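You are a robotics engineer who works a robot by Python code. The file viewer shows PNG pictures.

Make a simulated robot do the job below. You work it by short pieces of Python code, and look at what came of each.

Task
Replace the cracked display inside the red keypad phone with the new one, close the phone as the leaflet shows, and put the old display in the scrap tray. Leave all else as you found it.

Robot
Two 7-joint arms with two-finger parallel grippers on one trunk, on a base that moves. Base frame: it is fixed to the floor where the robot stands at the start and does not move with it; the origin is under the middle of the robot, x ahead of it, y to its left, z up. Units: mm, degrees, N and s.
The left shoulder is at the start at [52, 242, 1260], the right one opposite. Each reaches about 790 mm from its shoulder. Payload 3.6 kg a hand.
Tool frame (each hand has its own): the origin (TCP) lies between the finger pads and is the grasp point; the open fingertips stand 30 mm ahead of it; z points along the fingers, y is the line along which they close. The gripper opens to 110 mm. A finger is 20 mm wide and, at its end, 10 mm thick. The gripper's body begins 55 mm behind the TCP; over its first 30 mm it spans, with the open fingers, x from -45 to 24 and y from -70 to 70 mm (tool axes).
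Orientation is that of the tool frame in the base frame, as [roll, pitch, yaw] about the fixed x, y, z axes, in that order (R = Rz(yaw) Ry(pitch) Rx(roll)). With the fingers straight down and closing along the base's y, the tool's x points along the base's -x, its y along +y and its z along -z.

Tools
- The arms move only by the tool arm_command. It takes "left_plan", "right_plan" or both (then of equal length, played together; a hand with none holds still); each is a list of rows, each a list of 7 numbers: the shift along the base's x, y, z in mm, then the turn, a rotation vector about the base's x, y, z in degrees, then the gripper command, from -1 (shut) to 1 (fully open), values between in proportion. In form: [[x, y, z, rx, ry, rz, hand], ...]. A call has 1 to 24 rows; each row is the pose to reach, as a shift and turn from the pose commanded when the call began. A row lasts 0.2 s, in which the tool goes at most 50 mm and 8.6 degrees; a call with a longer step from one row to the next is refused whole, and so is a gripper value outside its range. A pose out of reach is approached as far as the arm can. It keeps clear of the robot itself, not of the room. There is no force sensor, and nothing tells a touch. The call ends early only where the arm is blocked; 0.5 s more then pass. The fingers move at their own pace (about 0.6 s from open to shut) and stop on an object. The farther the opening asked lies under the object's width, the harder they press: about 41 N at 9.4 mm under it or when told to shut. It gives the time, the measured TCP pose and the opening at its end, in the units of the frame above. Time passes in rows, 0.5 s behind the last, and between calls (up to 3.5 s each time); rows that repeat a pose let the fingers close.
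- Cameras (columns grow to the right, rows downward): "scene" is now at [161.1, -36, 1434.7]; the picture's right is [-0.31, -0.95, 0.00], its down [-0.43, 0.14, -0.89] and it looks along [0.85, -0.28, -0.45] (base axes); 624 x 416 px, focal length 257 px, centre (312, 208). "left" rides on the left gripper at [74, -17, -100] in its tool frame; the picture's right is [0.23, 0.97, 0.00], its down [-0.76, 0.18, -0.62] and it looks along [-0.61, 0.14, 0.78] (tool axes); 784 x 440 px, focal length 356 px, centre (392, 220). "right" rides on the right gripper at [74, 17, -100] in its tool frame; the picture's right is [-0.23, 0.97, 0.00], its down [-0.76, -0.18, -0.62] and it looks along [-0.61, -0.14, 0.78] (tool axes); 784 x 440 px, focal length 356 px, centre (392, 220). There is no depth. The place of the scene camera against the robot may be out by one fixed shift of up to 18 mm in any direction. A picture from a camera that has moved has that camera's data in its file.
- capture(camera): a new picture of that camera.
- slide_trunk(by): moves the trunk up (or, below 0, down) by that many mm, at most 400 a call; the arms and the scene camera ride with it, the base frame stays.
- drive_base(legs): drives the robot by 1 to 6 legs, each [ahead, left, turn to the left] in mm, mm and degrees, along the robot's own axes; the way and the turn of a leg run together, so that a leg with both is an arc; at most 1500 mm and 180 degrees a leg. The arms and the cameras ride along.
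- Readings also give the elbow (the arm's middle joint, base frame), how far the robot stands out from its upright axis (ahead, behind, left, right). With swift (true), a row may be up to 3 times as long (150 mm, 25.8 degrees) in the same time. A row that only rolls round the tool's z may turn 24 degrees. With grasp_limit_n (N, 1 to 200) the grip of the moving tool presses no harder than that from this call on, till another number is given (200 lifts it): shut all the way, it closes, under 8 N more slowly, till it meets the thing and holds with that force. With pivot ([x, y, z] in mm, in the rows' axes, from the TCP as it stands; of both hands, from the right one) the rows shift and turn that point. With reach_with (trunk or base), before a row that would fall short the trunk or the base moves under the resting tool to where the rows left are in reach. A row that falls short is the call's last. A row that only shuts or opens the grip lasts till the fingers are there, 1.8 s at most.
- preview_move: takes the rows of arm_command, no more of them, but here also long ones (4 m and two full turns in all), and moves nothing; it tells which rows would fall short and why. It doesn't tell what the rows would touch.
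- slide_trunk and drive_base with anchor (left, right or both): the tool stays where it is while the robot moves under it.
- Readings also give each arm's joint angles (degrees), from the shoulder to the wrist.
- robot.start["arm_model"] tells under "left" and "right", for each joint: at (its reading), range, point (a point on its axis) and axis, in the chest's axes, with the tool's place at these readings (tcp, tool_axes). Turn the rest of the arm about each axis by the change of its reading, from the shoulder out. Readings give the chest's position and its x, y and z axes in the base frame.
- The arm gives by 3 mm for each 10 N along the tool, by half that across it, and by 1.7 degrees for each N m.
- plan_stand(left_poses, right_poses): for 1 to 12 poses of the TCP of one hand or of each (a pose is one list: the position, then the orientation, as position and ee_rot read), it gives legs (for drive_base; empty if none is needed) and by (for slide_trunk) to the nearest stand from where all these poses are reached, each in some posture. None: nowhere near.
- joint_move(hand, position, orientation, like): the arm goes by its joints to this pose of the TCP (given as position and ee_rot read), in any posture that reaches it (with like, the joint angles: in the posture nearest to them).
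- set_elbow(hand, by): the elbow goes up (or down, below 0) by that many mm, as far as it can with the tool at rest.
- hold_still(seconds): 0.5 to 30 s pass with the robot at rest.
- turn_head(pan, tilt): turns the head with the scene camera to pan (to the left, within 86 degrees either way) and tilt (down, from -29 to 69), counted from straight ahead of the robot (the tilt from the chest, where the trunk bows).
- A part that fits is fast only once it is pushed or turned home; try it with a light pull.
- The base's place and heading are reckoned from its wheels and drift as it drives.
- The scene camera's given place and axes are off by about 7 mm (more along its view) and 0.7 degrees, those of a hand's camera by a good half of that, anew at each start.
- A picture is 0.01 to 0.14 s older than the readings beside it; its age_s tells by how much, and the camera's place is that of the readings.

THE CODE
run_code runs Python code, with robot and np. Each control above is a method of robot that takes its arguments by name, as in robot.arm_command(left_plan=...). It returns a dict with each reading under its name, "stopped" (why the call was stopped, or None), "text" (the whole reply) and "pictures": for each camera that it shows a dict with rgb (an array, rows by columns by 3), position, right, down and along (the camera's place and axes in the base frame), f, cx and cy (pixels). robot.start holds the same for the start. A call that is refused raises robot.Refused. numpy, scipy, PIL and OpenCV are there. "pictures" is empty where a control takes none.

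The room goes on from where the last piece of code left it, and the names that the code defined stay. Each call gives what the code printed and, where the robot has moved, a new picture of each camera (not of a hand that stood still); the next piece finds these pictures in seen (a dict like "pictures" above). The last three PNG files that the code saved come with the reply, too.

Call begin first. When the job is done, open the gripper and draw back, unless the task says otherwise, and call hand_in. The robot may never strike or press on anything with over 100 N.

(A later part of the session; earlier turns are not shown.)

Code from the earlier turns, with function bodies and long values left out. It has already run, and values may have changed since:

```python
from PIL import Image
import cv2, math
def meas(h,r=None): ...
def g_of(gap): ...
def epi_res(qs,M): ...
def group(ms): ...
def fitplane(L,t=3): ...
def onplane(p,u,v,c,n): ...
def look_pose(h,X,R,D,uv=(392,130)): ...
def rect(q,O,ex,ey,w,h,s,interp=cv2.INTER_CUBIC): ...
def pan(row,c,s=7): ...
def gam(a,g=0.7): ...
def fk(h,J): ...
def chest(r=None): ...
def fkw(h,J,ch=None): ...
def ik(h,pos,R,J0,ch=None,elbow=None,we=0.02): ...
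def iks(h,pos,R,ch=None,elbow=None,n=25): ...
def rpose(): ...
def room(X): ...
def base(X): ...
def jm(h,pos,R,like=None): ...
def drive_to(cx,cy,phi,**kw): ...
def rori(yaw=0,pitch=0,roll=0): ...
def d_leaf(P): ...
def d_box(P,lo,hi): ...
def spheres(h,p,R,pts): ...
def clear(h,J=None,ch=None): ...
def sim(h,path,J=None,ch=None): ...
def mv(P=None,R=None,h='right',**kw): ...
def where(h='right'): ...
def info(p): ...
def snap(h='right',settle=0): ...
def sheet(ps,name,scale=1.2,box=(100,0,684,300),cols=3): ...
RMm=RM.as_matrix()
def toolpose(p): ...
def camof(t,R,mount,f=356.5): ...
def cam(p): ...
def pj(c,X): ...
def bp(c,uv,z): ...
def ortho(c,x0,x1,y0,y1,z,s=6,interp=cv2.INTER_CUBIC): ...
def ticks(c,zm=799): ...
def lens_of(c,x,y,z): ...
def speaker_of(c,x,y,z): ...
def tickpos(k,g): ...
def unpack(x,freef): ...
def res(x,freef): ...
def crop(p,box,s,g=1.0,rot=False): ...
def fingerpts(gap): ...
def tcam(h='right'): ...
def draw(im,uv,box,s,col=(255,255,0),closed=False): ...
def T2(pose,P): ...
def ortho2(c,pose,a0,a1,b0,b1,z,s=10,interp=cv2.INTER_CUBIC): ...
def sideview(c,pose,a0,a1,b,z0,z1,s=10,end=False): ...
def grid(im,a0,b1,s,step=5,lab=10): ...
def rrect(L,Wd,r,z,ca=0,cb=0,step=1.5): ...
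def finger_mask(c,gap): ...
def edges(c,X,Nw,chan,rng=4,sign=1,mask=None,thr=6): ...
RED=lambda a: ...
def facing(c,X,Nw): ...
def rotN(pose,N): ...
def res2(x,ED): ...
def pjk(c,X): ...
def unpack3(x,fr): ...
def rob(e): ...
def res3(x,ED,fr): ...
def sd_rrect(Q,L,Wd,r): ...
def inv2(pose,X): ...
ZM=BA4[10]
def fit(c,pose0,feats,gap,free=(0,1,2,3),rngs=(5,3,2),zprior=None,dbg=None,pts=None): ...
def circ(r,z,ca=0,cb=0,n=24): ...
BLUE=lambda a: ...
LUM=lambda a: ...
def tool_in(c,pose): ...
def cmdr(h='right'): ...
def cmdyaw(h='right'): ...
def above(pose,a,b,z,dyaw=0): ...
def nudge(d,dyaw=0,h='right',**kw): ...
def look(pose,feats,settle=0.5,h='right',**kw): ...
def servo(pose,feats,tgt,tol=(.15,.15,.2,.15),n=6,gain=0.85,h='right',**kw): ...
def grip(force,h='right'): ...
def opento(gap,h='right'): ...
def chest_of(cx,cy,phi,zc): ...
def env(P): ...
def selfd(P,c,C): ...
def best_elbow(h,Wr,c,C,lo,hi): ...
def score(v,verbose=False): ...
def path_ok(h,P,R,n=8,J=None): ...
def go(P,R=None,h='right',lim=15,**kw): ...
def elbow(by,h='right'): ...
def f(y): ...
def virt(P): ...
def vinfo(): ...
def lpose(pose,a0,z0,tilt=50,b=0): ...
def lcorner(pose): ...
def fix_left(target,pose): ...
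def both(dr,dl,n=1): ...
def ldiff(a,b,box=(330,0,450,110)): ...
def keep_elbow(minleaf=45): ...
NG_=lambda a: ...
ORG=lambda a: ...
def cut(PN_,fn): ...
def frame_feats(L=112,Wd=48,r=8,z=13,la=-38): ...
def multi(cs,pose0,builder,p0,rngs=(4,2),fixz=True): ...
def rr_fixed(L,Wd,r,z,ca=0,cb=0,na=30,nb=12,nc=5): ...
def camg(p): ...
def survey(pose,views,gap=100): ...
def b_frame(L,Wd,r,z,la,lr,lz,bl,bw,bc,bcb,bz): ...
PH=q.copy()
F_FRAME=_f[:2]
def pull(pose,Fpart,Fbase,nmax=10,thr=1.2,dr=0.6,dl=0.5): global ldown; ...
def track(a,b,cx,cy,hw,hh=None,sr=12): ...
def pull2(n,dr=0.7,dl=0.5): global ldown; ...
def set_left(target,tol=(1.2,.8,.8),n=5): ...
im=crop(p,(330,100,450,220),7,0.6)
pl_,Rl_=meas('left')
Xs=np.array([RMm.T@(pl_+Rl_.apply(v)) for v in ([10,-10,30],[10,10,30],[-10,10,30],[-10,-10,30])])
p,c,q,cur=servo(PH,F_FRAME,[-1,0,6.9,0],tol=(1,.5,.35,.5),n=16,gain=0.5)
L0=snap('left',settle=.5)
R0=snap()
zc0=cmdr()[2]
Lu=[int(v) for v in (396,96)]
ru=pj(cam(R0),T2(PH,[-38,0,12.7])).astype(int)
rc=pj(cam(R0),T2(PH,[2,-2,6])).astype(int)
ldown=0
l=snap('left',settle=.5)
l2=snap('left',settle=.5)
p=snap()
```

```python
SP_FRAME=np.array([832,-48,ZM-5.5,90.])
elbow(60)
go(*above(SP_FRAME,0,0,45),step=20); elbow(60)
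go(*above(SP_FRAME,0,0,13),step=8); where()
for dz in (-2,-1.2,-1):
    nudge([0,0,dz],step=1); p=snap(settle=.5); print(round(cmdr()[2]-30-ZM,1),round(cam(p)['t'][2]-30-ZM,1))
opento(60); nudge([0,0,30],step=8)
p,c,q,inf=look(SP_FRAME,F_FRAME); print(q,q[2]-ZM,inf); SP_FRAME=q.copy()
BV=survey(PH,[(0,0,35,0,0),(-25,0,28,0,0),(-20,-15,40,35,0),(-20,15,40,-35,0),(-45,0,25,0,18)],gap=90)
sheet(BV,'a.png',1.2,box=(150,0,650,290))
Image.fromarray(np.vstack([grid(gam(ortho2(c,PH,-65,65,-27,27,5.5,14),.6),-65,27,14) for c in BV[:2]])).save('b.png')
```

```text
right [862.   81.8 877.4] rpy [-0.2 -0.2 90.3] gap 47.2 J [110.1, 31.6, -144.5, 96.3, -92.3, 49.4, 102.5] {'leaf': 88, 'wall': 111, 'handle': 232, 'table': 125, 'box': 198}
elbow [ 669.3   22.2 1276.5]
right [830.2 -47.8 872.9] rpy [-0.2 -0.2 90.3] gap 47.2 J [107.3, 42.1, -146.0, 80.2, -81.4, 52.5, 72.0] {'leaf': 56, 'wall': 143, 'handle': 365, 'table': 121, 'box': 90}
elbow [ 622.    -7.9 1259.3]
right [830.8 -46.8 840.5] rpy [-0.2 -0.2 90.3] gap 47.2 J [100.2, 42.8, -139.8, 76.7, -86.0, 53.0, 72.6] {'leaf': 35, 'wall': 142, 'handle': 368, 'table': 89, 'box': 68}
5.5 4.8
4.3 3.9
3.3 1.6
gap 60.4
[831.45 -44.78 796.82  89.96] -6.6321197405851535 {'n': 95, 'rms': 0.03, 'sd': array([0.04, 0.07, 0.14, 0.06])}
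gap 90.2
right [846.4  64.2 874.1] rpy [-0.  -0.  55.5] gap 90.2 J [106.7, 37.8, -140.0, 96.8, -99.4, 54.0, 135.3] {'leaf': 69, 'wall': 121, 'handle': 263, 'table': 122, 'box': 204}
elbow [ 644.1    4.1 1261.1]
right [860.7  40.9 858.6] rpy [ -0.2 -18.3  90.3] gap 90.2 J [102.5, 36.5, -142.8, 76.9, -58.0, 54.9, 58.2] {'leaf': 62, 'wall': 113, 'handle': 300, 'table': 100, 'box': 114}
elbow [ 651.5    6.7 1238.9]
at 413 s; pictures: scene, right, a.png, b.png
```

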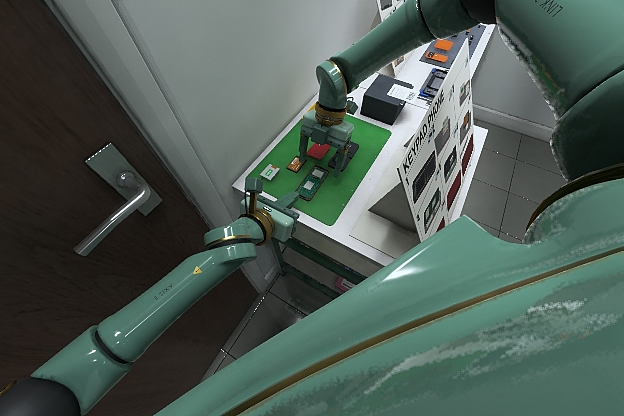

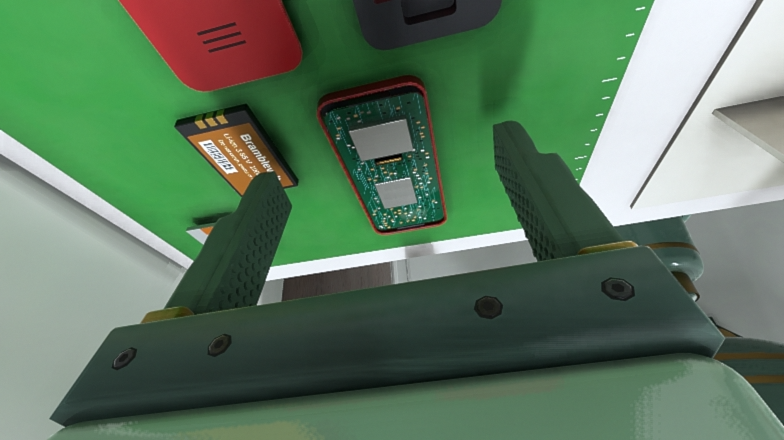

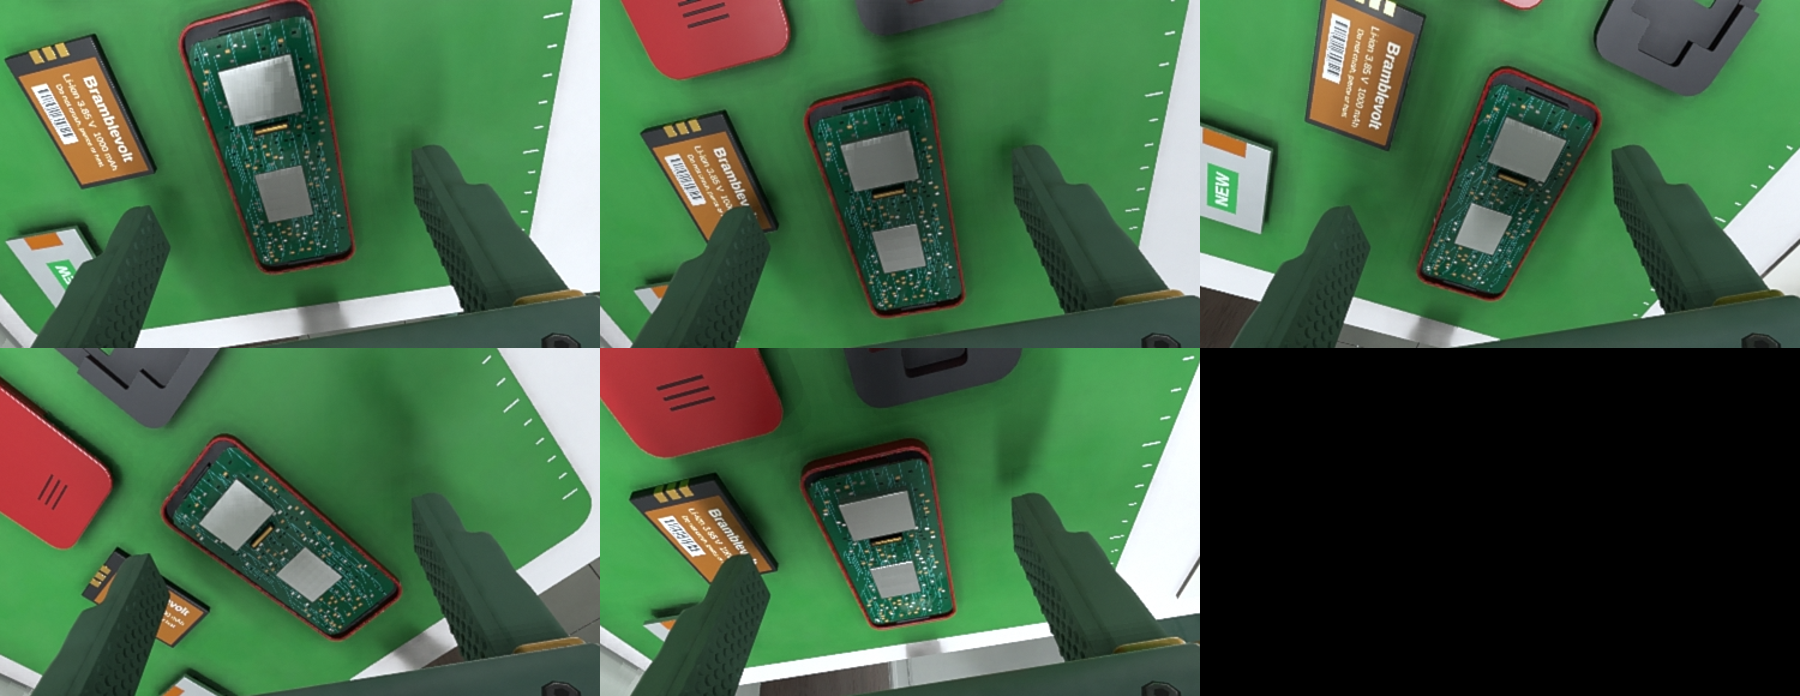

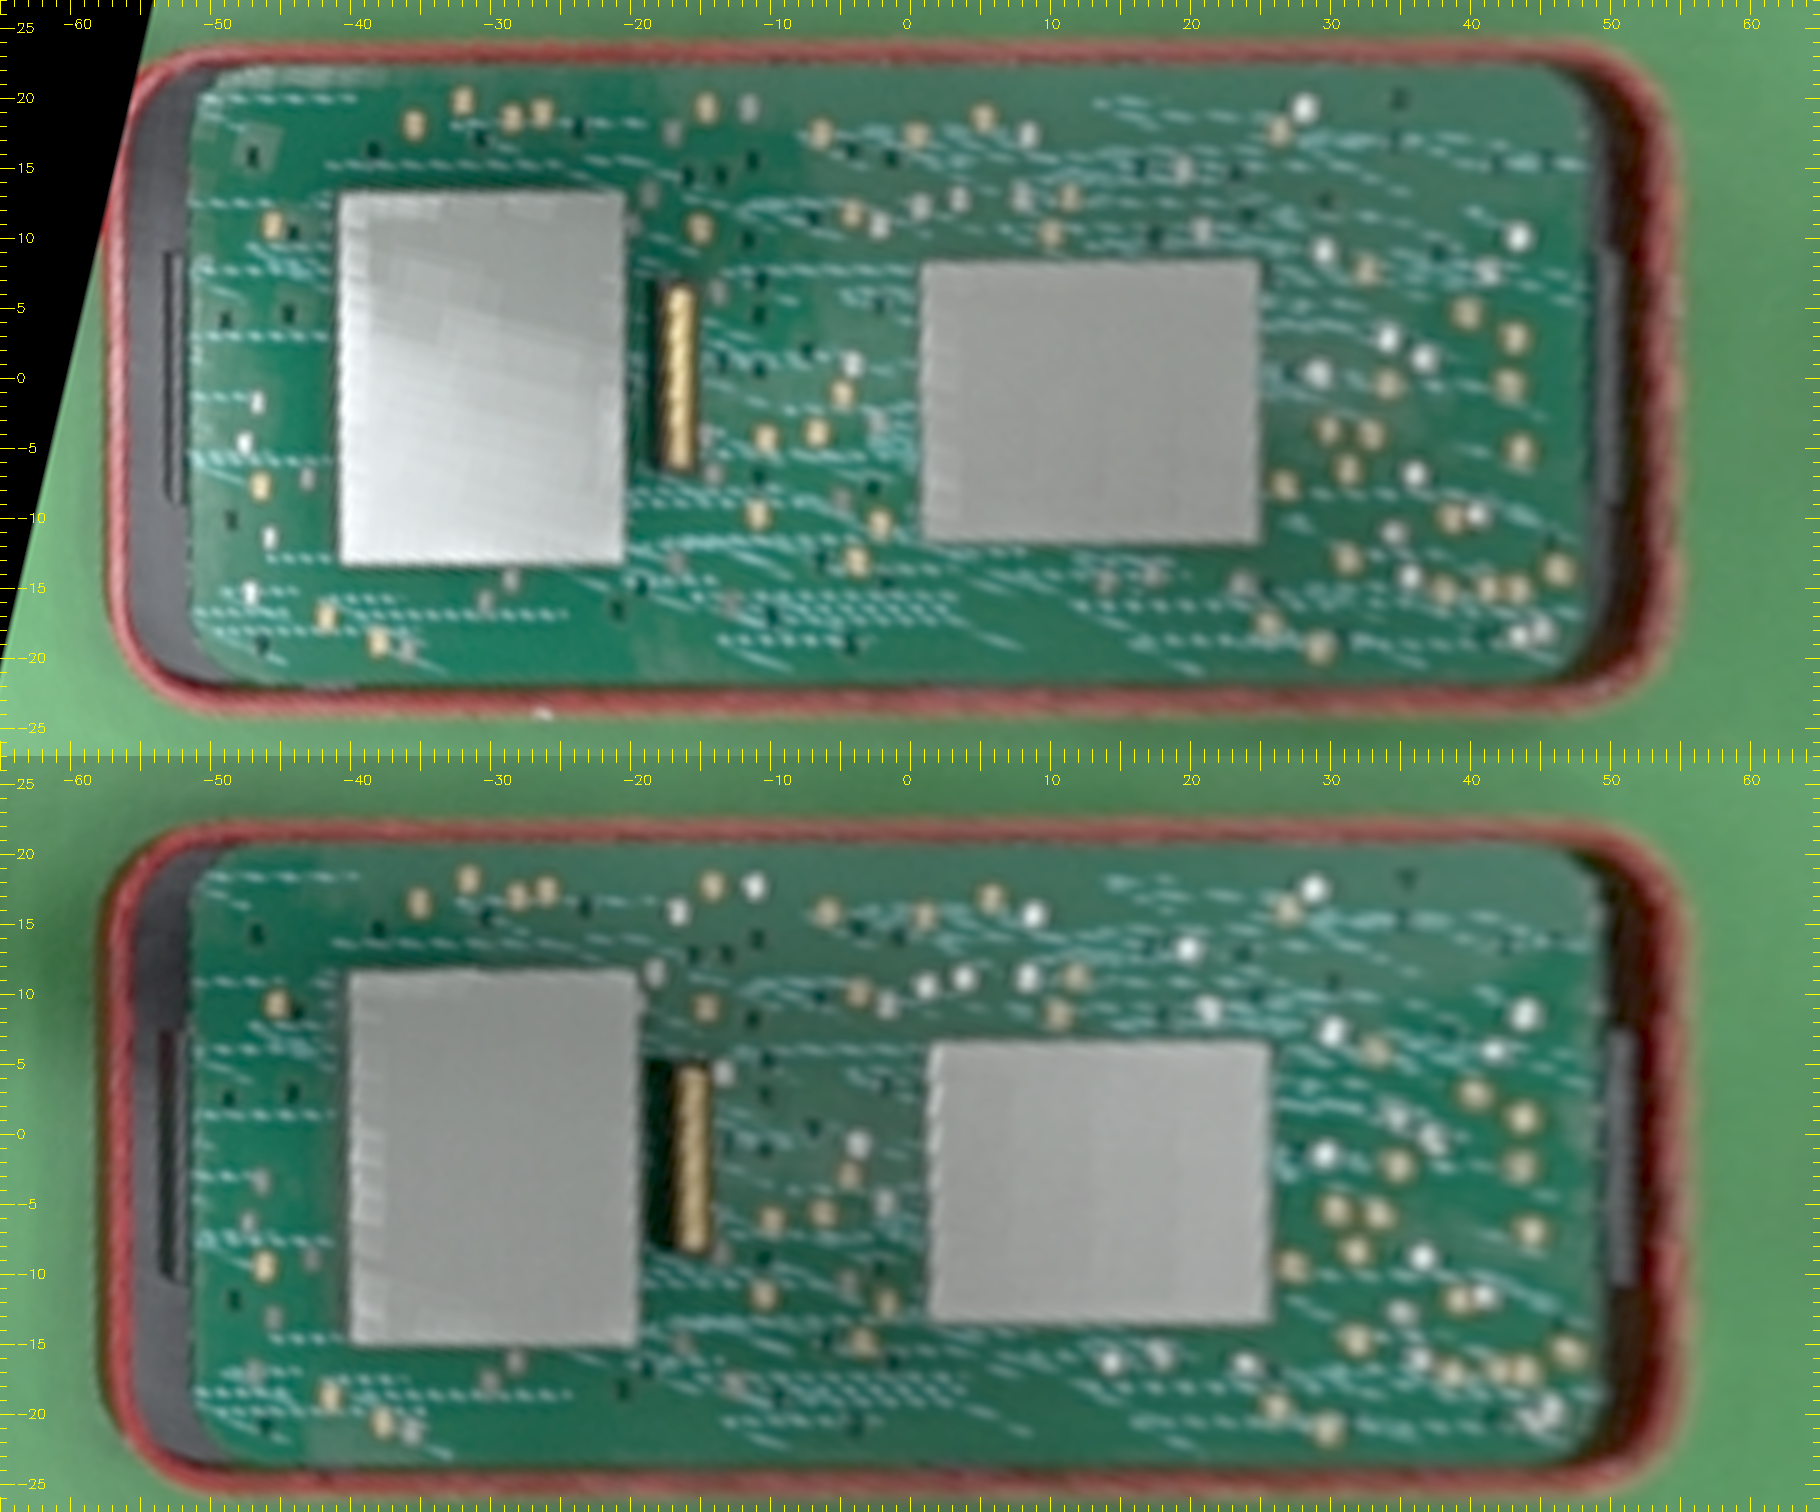

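```python
RCH=lambda a:a[...,0]
def b_board(zs,l1,w1,a1,b1,z1,l2,w2,a2,b2,z2):
    return [(*rr_fixed(111.7,47.8,8.3,zs),RED,1,'far'),(*rr_fixed(l1,w1,0,z1,a1,b1,10,12,0),RCH,1,'all'),(*rr_fixed(l2,w2,0,z2,a2,b2,12,10,0),RCH,1,'all')]
q0=PH.copy(); q0[:2]=T2(PH,[-1,-.5,0])[:2]
q,SH_B,pss=multi(BV,q0,b_board,[5.4,20,26,-30,0,8.5,24,20,14,-2,6.2],rngs=(6,3,2)); print(q)
# tie points on the board's surface give its height
for p_ in BV: p_['hand']='right'
c=BV[4]; qq=pss[4]
Image.fromarray(np.vstack([grid(gam(sideview(c,qq,-30,30,-40,0,16,28,True),.6),-30,16,28),grid(gam(sideview(c,qq,-30,30,-55.85,-4,12,28,True),.6),-30,12,28)])).save('a.png')
from scipy.optimize import minimize_scalar
def zsweep(cs,pss,a0,a1,b0,b1,zs):
    out=[]
    for z in zs:
        I=[cv2.GaussianBlur(ortho2(c,q_,a0,a1,b0,b1,z,5).astype('f4').mean(-1),(0,0),1.5) for c,q_ in zip(cs,pss)]
        I=[(i-cv2.GaussianBlur(i,(0,0),10)) for i in I]; I=[i/i.std() for i in I]; out.append(np.mean(I,0).var())
    return zs[int(np.argmax(out))],round(float(max(out)),2)
print('board top',zsweep(BV,pss,-13,-1,-19,19,np.arange(3,8,.1)),zsweep(BV,pss,28,46,-19,19,np.arange(3,8,.1)))
```

```text
pose [861.31  82.25  90.41] shape [  6.89  19.91  25.9  -29.85   0.36   9.22  23.91  19.83  14.    -1.73   6.77] sd [0.23 0.03 0.03 0.04 0.02 0.25 0.04 0.03 0.06 0.02 0.25] n 821 med 0.12299999999999998
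 shifts [[-0.86  0.76  0.51 -0.18 -0.24]
 [-0.1  -0.19  0.36  0.04 -0.11]
 [-0.36  0.4  -0.24  0.46 -0.27]]
[861.31  82.25 803.46  90.41]
board top (np.float64(6.400000000000003), 0.87) (np.float64(6.100000000000003), 0.92)
at 413 s; pictures: a.png
```

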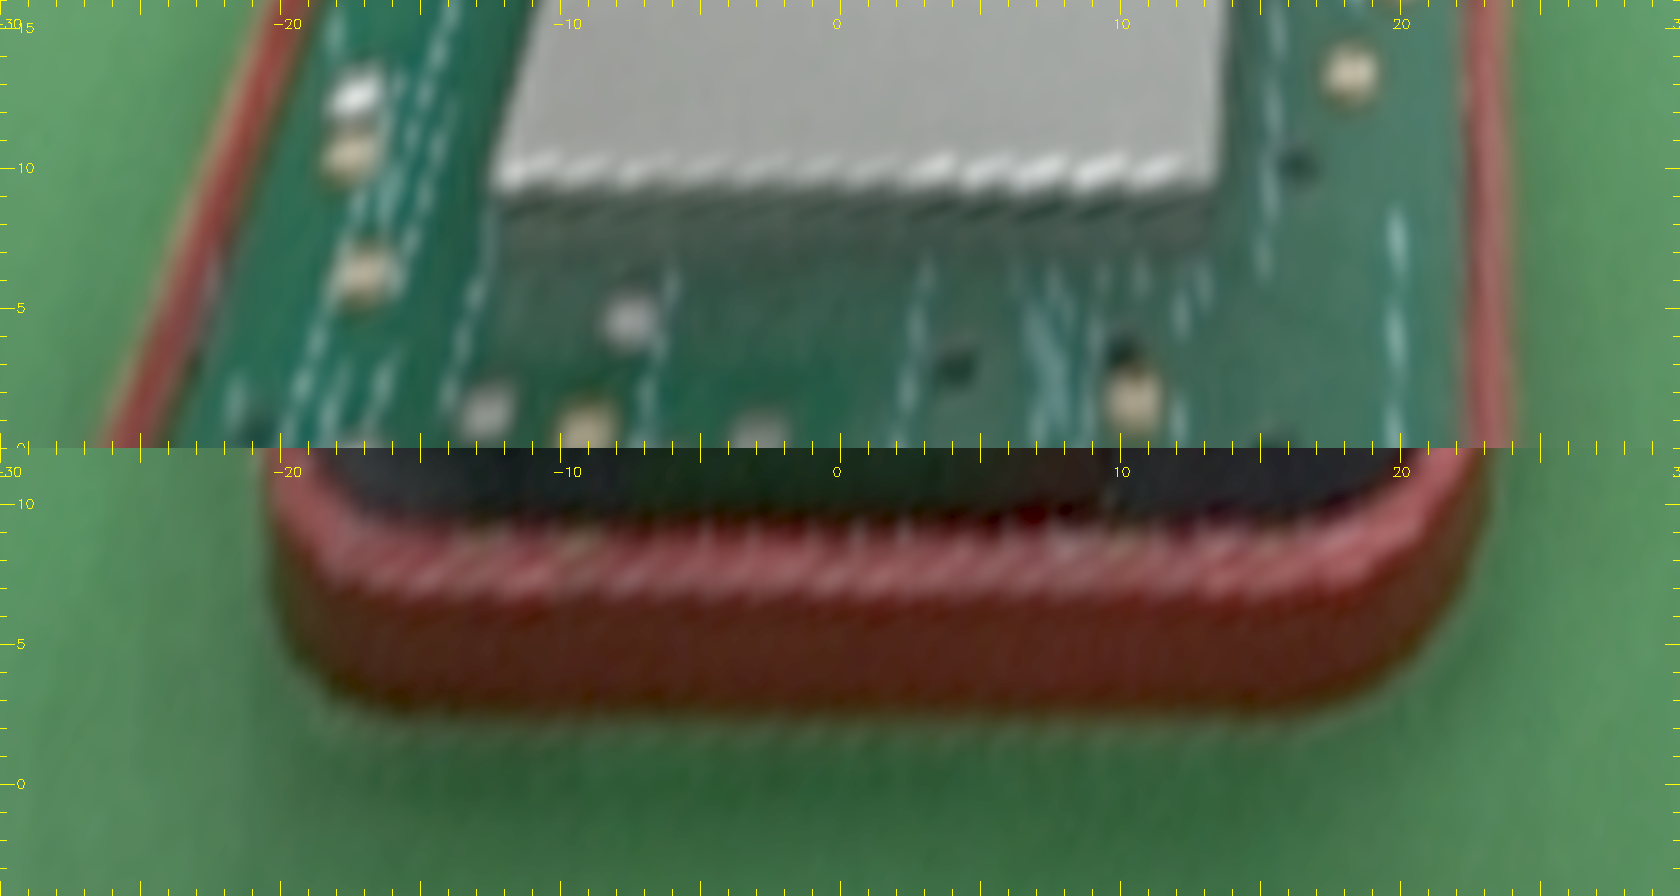

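```python
def b_board2(L,Wd,l1,w1,a1,b1,z1,l2,w2,a2,b2,z2):
    return [(*rr_fixed(L,Wd,8.3,5.5),RED,1,'far')]+b_board(5.5,l1,w1,a1,b1,z1,l2,w2,a2,b2,z2)[1:]
q,SH_B,pss=multi(BV,q,b_board2,[112.3,48.2,20,26,-30,0.3,7.9,24,20,14,-1.7,5.4],rngs=(3,2)); PH=q.copy()
print('board top',zsweep(BV,pss,-13,-1,-19,19,np.arange(3,8,.1)),zsweep(BV,pss,28,46,-19,19,np.arange(3,8,.1)))
_f=b_board2(*SH_B); F_SHELL=_f[:1]; F_BOARD=_f[1:]; F_SB=_f
go(*above(PH,-30,0,30),g=g_of(32)); keep_elbow()
TILT=62
opento(58,'left'); go(*lpose(PH,60,16,TILT),h='left',step=10); set_left([43,0,4]); set_left([43,0,1.2])
grip(15,'left')
p,c,q,inf=look(PH,F_SB); print(q-PH,inf); PH[[0,1,3]]=q[[0,1,3]]
go(*above(PH,-30,0.3,9),step=6)
p,c,q,cur=servo(PH,F_SB,[-30,0.3,8.5,0],tol=(.8,.6,1,.5),n=8,gain=0.5); where()
Image.fromarray(np.hstack([crop(p,(280,60,500,290),3.6,0.6),crop(snap('left'),(280,0,500,230),3.6,0.6)])).save('a.png')
```

```text
pose [861.47  83.16  90.41] shape [112.34  48.28  20.07  26.12 -30.21   0.37   7.87  24.09  20.    13.99  -1.73   5.43] sd [0.16 0.07 0.04 0.05 0.06 0.02 0.09 0.05 0.04 0.07 0.02 0.09] n 821 med 0.111
 shifts [[-0.84  0.77  0.04  0.24 -0.21]
 [-0.27 -0.16  0.29 -0.23  0.38]
 [-0.34  0.48 -0.17  0.53 -0.01]]
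board top (np.float64(5.000000000000002), 0.88) (np.float64(4.800000000000002), 0.92)
gap 57.7
left corner [42.38 -0.12  4.51]
left corner [43.69  0.48  1.21]
gap 47.3
[ 0.2   0.68 -0.3  -0.08] {'n': 121, 'rms': 0.12, 'sd': array([0.05, 0.12, 0.19, 0.08])}
  at [-28.12  -0.47   8.11  -0.13  -0.19  -0.12] 96 0.13
  at [-29.08   0.29   8.    -0.07  -0.2   -0.14] 103 0.12
  at [-29.72   0.1    8.97  -0.07  -0.15  -0.1 ] 101 0.13
right [861.2  54.6 841.1] rpy [-0.2 -0.1 90.2] gap 32.0 J [100.6, 35.4, -137.7, 88.0, -96.7, 52.5, 95.7] {'leaf': 61, 'wall': 111, 'handle': 264, 'table': 90, 'box': 158}
at 427 s; pictures: scene, right, left, a.png
```

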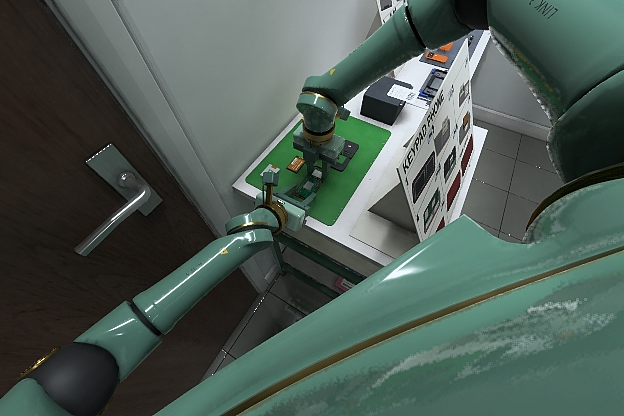

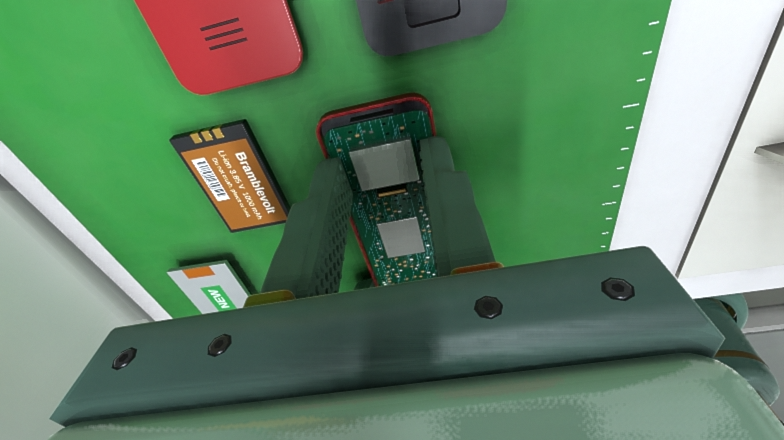

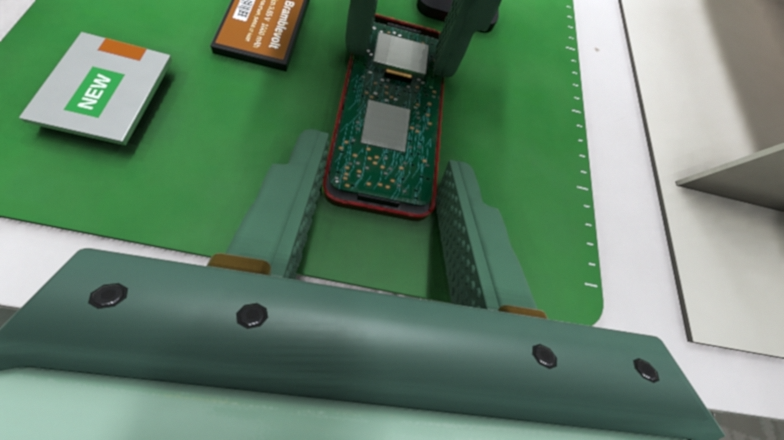

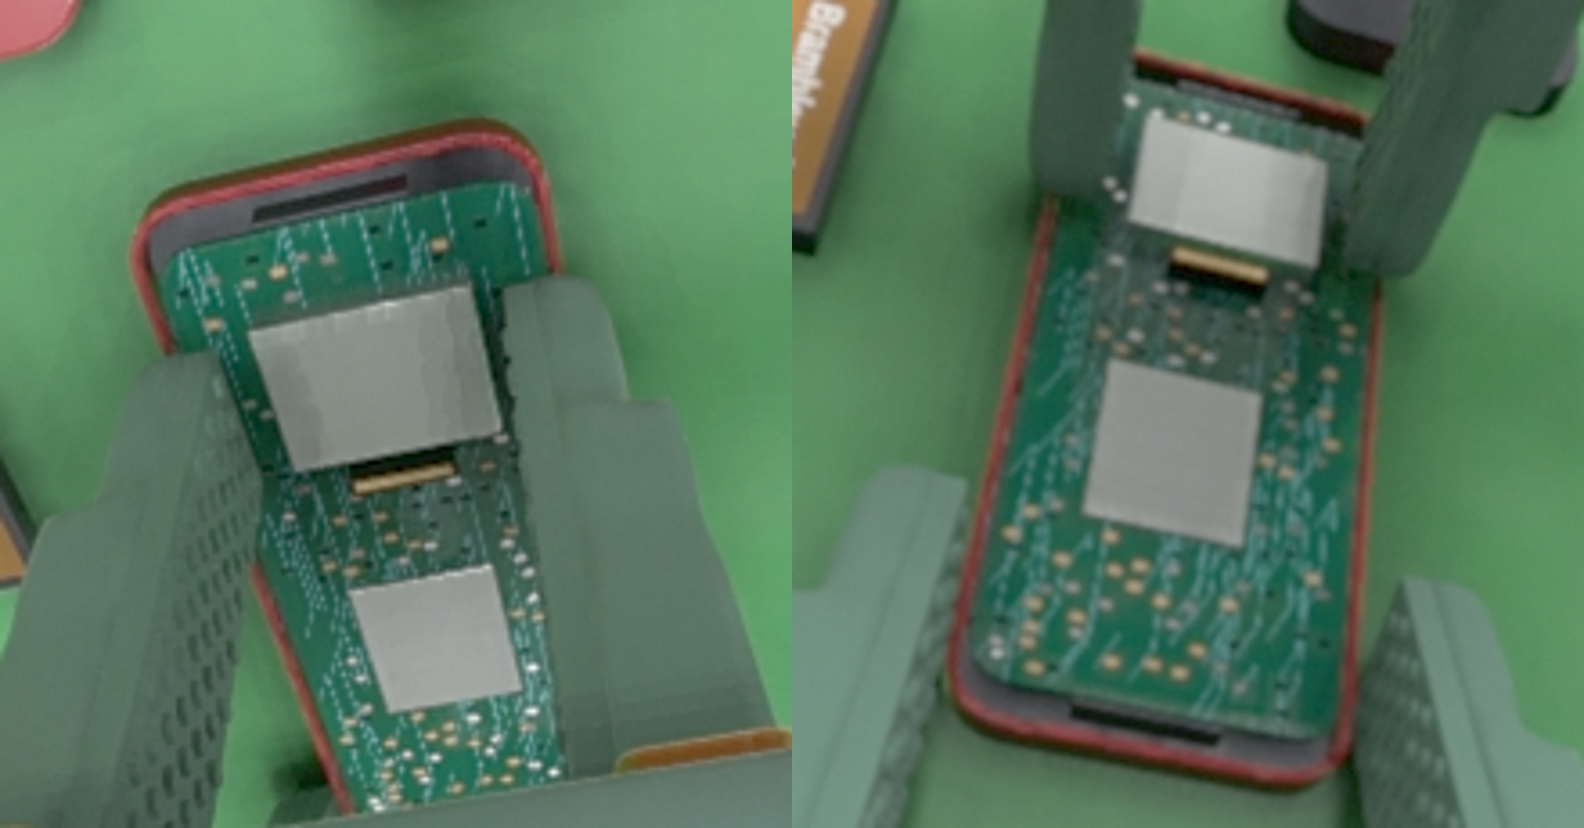

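```python
BOARD_SEATED_L=snap('left'); BOARD_SEATED_R=c
opento(29)
nudge([0,0,5.7-cur[2]],step=1)
p,c,q,cur=servo(PH,F_SB,[-30,0.3,5.5,0],tol=(.9,.7,.35,.5),n=10,gain=0.5)
grip(15)
p,c,q,inf=look(PH,F_BOARD); print(tool_in(c,q),inf); BOARD_GRIPPED_R=c
L0=snap('left'); R0=p; ldown=0
for k in range(6):
    both([0,0,.7],[0,0,-.2]); ldown+=.2
    p=snap(settle=.5); l=snap('left'); a=track(L0,l,401,52,24,18); b=track(L0,l,385,125,27,28); e=track(L0,l,380,207,40,9); rc=track(R0,p,385,166,26,22); re=track(R0,p,375,108,40,12)
    print(k,'L tall',a,'L low',b,'L end',e,'R can',rc,'R end',re,p['gap'])
    if b[1]<-3.5 or abs(re[1])>2: break
both([0,0,0],[0,0,ldown])
Image.fromarray(np.hstack([crop(a,(300,0,490,240),2.4,0.6) for a in (L0,l)]+[crop(a,(290,50,480,290),2.4,0.6) for a in (R0,p)])).save('a.png')
```

```text
gap 29.2
  at [-29.72   0.37   6.39  -0.05  -0.16  -0.14] 68 0.12
  at [-29.79   0.4    5.91  -0.15  -0.14  -0.14] 69 0.12
  at [-30.08   0.47   5.85  -0.16  -0.07  -0.13] 69 0.13
gap 25.6
[-30.22   0.33   5.94   0.1   -0.01   0.09] {'n': 47, 'rms': 0.12, 'sd': array([0.16, 0.21, 0.31, 0.4 ])}
0 L tall [ 0.45 -0.39] L low [ 0.21 -0.1 ] L end [-0.04  0.03] R can [ 0.01 -0.02] R end [ 0.08 -0.99] 25.6
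1 L tall [ 0.45 -0.4 ] L low [ 0.25 -0.1 ] L end [-0.02  0.04] R can [ 0.01 -0.02] R end [ 0.05 -1.  ] 25.6
2 L tall [ 0.65 -3.19] L low [ 0.46 -2.86] L end [ 0.6  -0.05] R can [-0.03 -0.05] R end [ 0.4  -1.92] 25.6
3 L tall [ 2.54 -4.64] L low [ 2.9  -4.16] L end [ 0.13 -0.12] R can [-0.02 -0.05] R end [-2.61 -0.97] 25.6
at 437 s; pictures: scene, right, a.png
```

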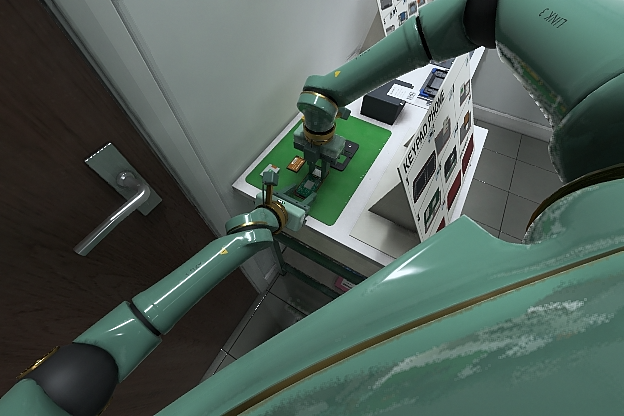

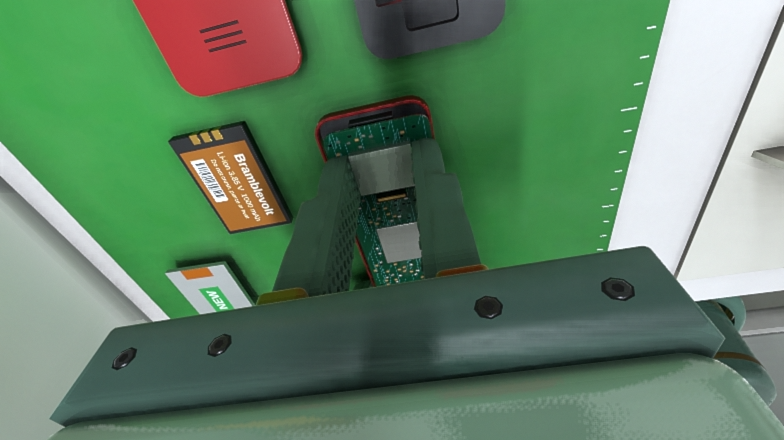

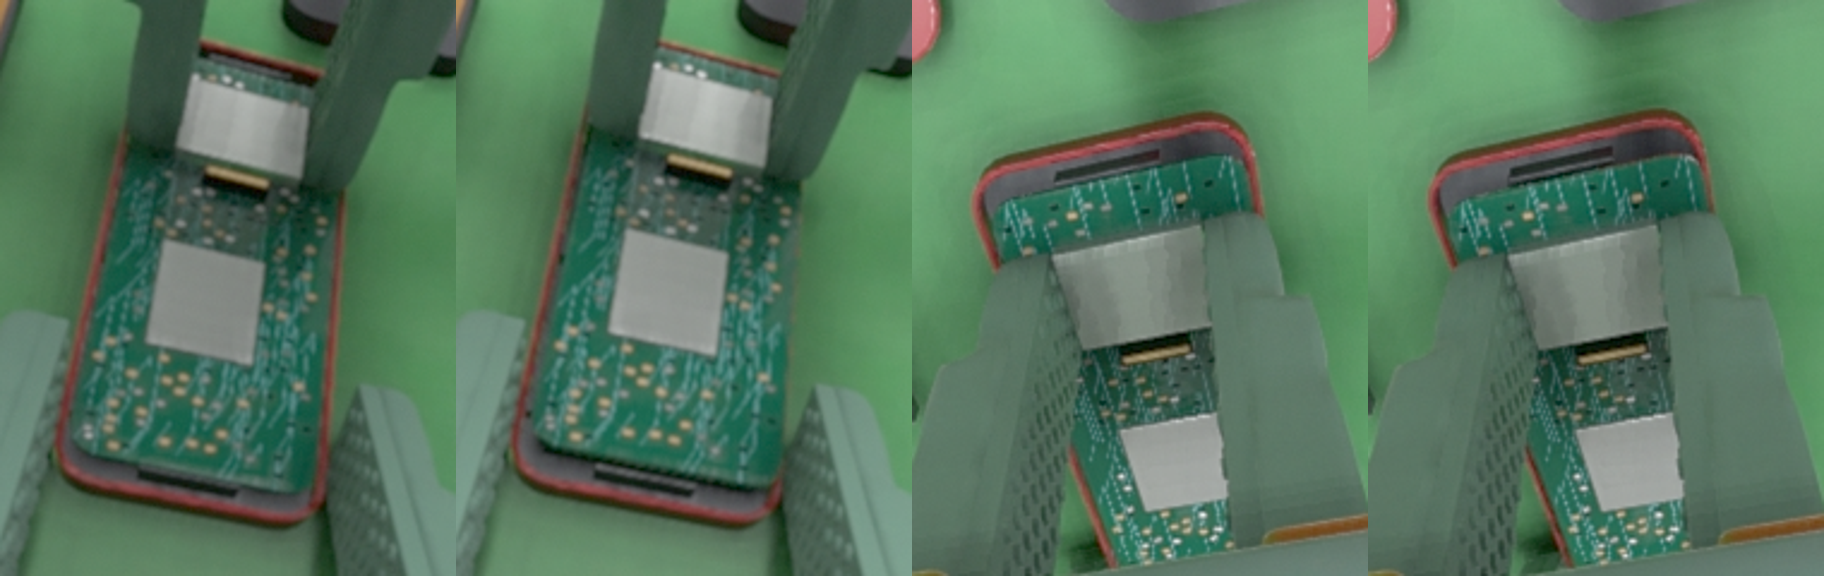

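```python
nudge([0,0,6],step=1.5); nudge([0,0,25],step=6)
l=snap('left',settle=.5)
SP_BOARD=np.array([793,68,ZM-3.9,90.])
elbow(50)
go(*above(SP_BOARD,-30,0,36),step=15); elbow(50)
go(*above(SP_BOARD,-30,0,12),step=6); where()
for dz in (-3,-1.5,-1):
    nudge([0,0,dz],step=1); p=snap(settle=.5); print(round(cmdr()[2]-30-ZM,1),round(cam(p)['t'][2]-30-ZM,1))
opento(36); nudge([0,0,30],step=8)
p,c,q,inf=look(SP_BOARD,F_BOARD,rngs=(8,4,2)); print(q,q[2]-ZM,inf); SP_BOARD=q.copy()
SV=survey(PH,[(0,0,35,0,0),(-25,0,22,0,0),(-25,-15,30,40,0),(-25,15,30,-40,0),(-45,0,22,0,18)],gap=90)
sheet(SV,'a.png',1.2,box=(150,0,650,290))
ims=[]
for c in SV[:2]:
    q,inf=fit(c,PH,F_SHELL,c['gap']); print(q-PH,inf); ims.append(grid(gam(ortho2(c,q,-65,65,-27,27,4,14),.6),-65,27,14))
Image.fromarray(np.vstack(ims)).save('b.png')
```

```text
right [859.5  52.8 872.1] rpy [-0.1  0.1 90.4] gap 25.6 J [108.9, 32.6, -146.1, 91.4, -88.1, 48.4, 95.3] {'leaf': 86, 'wall': 112, 'handle': 261, 'table': 121, 'box': 170}
elbow [ 663.4   18.6 1273.7]
right [792.8  38.7 863.9] rpy [-0.1  0.1 90. ] gap 25.6 J [109.3, 46.4, -145.0, 103.0, -104.1, 51.0, 100.7] {'leaf': 18, 'wall': 181, 'handle': 297, 'table': 112, 'box': 154}
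elbow [ 595.7  -14.1 1264.1]
right [791.9  40.4 842.2] rpy [-0.1  0.1 90. ] gap 25.6 J [102.6, 47.7, -139.3, 100.5, -108.6, 53.0, 100.5] {'leaf': 15, 'wall': 179, 'handle': 300, 'table': 89, 'box': 145}
5.1 4.6
3.6 3.9
2.6 3.3
gap 36.2
[793.09  69.69 799.61  90.02] -3.8471632083651457 {'n': 88, 'rms': 0.11, 'sd': array([0.06, 0.17, 0.31, 0.11])}
gap 89.8
right [861.   87.3 868.7] rpy [-0.1  0.1 90.5] gap 89.8 J [107.9, 33.0, -141.2, 96.6, -96.9, 52.1, 103.8] {'leaf': 84, 'wall': 111, 'handle': 228, 'table': 118, 'box': 199}
elbow [ 666.2   16.5 1260.6]
right [844.8  60.2 862.9] rpy [-0.3  0.  50.4] gap 89.8 J [105.4, 37.9, -139.9, 95.3, -99.4, 53.0, 139.7] {'leaf': 64, 'wall': 120, 'handle': 268, 'table': 112, 'box': 199}
elbow [ 642.1    3.5 1252.1]
right [861.6  40.1 855.2] rpy [ -0.2 -18.1  90.5] gap 89.8 J [102.9, 34.3, -146.2, 75.8, -52.8, 53.1, 55.8] {'leaf': 66, 'wall': 112, 'handle': 301, 'table': 97, 'box': 112}
elbow [ 657.5    8.9 1243.2]
[-0.7  -0.2  -0.18  0.03] {'n': 86, 'rms': 0.12, 'sd': array([0.04, 0.15, 0.18, 0.07])}
[ 0.18  0.32 -0.59  0.03] {'n': 85, 'rms': 0.12, 'sd': array([0.05, 0.2 , 0.18, 0.08])}
at 466 s; pictures: scene, right, a.png, b.png
```

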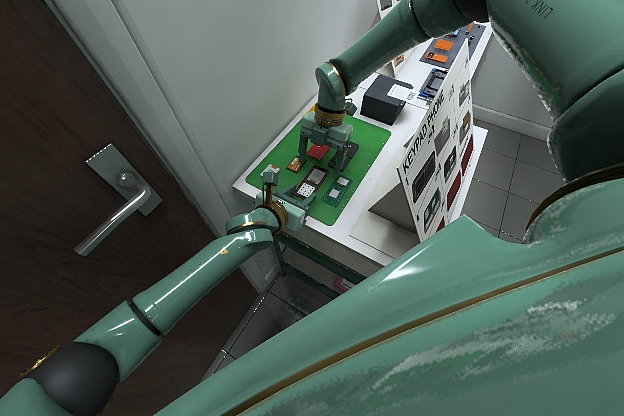

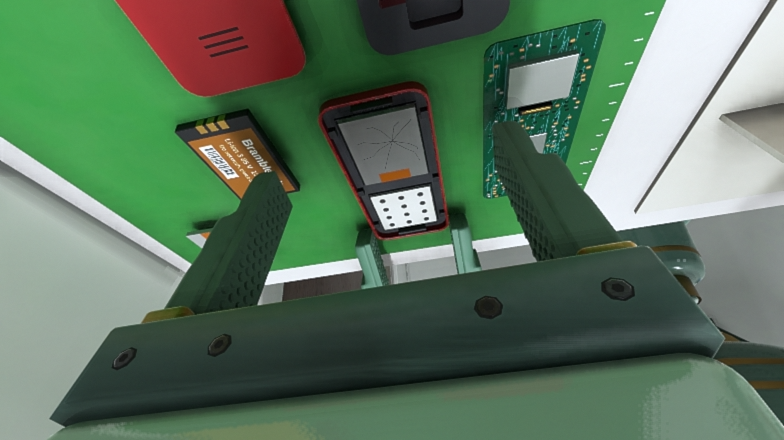

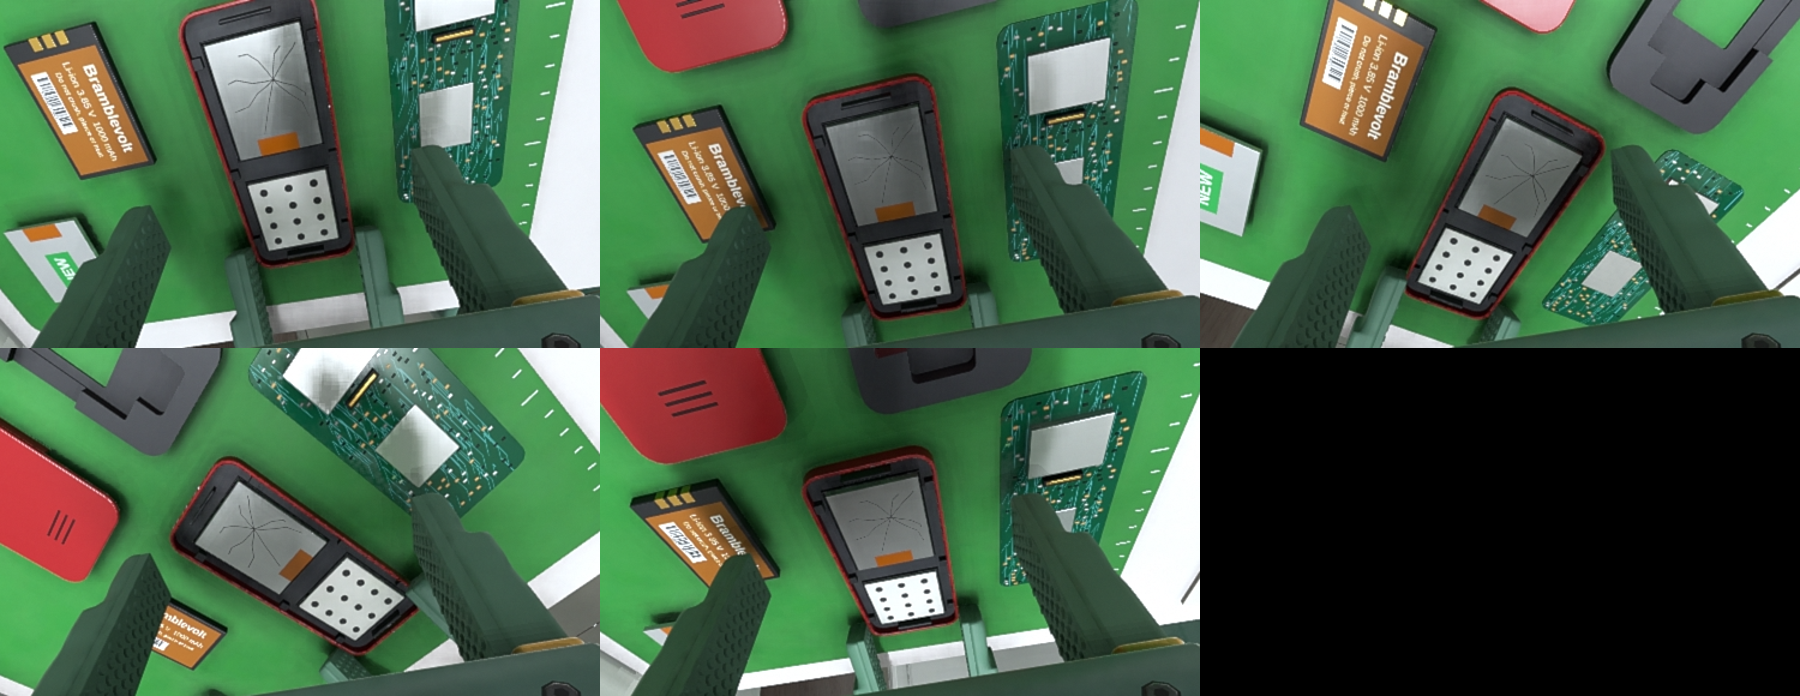

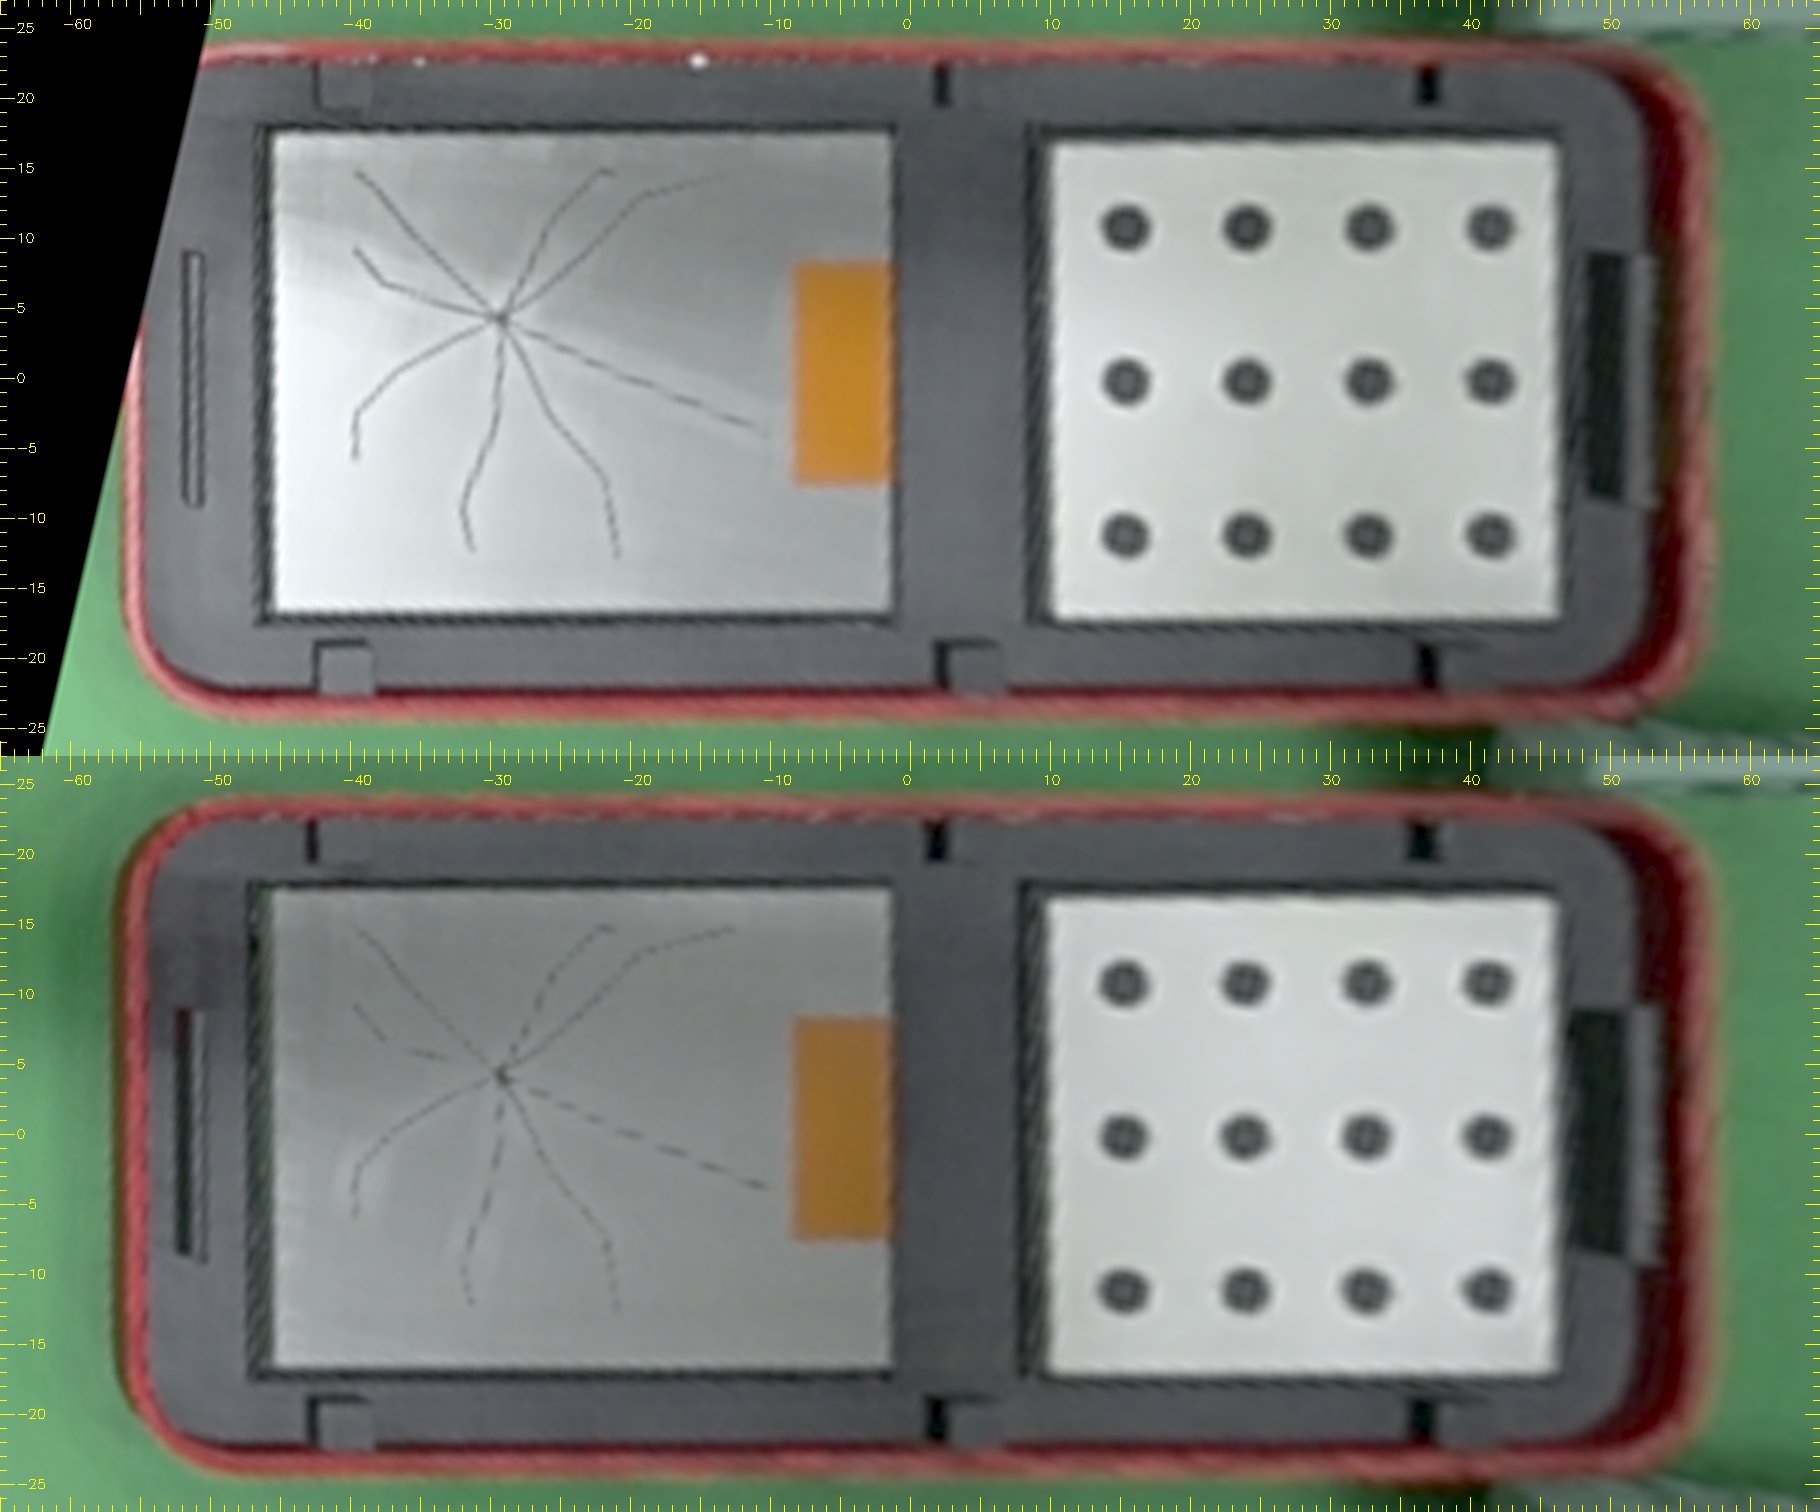

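```python
SV2=survey(PH,[(-25,-10,28,50,0),(-25,-15,22,90,0),(-20,-25,22,90,20),(-20,-30,16,90,30)],gap=100); where()
def b_disp(l,w,a,b,z,kl,kw,ka,kb,kz):
    return [F_SHELL[0],(*rr_fixed(l,w,0,z,a,b,14,10,0),RCH,1,'all'),(*rr_fixed(kl,kw,0,kz,ka,kb,10,10,0),RCH,1,'all')]
q,SH_D,pss=multi(SV+SV2,PH,b_disp,[44,34,-23.2,0.3,4,36,34,28,-.2,3.2],rngs=(4,2)); PH=q.copy()
c=SV2[-1]; qq=pss[-1]
Image.fromarray(np.vstack([grid(gam(sideview(c,qq,-60,20,-17+SH_D[3],-3,10,23),.5),-60,10,23),grid(gam(sideview(c,qq,-60,20,-9,-3,10,23),.5),-60,10,23),grid(gam(sideview(c,qq,-20,60,-17+SH_D[8],-3,10,23),.5),-20,10,23)])).save('a.png')
Image.fromarray(crop(c,(240,90,560,230),5.8,.5)[::-1,::-1]).save('b.png')
```

```text
gap 100.0
path refused by my check: err 0.0 {'leaf': 55, 'wall': 3, 'handle': 225, 'table': 75, 'box': 191} [  89.   12. -134.   45.  -92.  101.  -33.]
right [886.5  65.1 853.6] rpy [  -0.3  -19.8 -179.3] gap 100.0 J [93.5, 22.6, -129.1, 64.9, -94.7, 86.3, -18.0] {'leaf': 68, 'wall': 25, 'handle': 226, 'table': 94, 'box': 192}
pose [861.46  83.68  90.38] shape [ 44.1   34.16 -23.26   0.33   3.58  36.15  34.09  28.77  -0.32   2.98] sd [0.03 0.03 0.03 0.02 0.04 0.04 0.03 0.04 0.02 0.05] n 1208 med 0.11399999999999999
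 shifts [[-0.5   0.38 -0.05 -0.15  0.84  0.15 -0.62 -0.07]
 [-0.02  0.51  0.28  0.04 -0.01 -0.04  0.16 -0.92]
 [-0.2  -0.57 -0.6   0.23 -0.38  0.25  0.15 -0.53]]
at 474 s; pictures: scene, right, a.png, b.png
```

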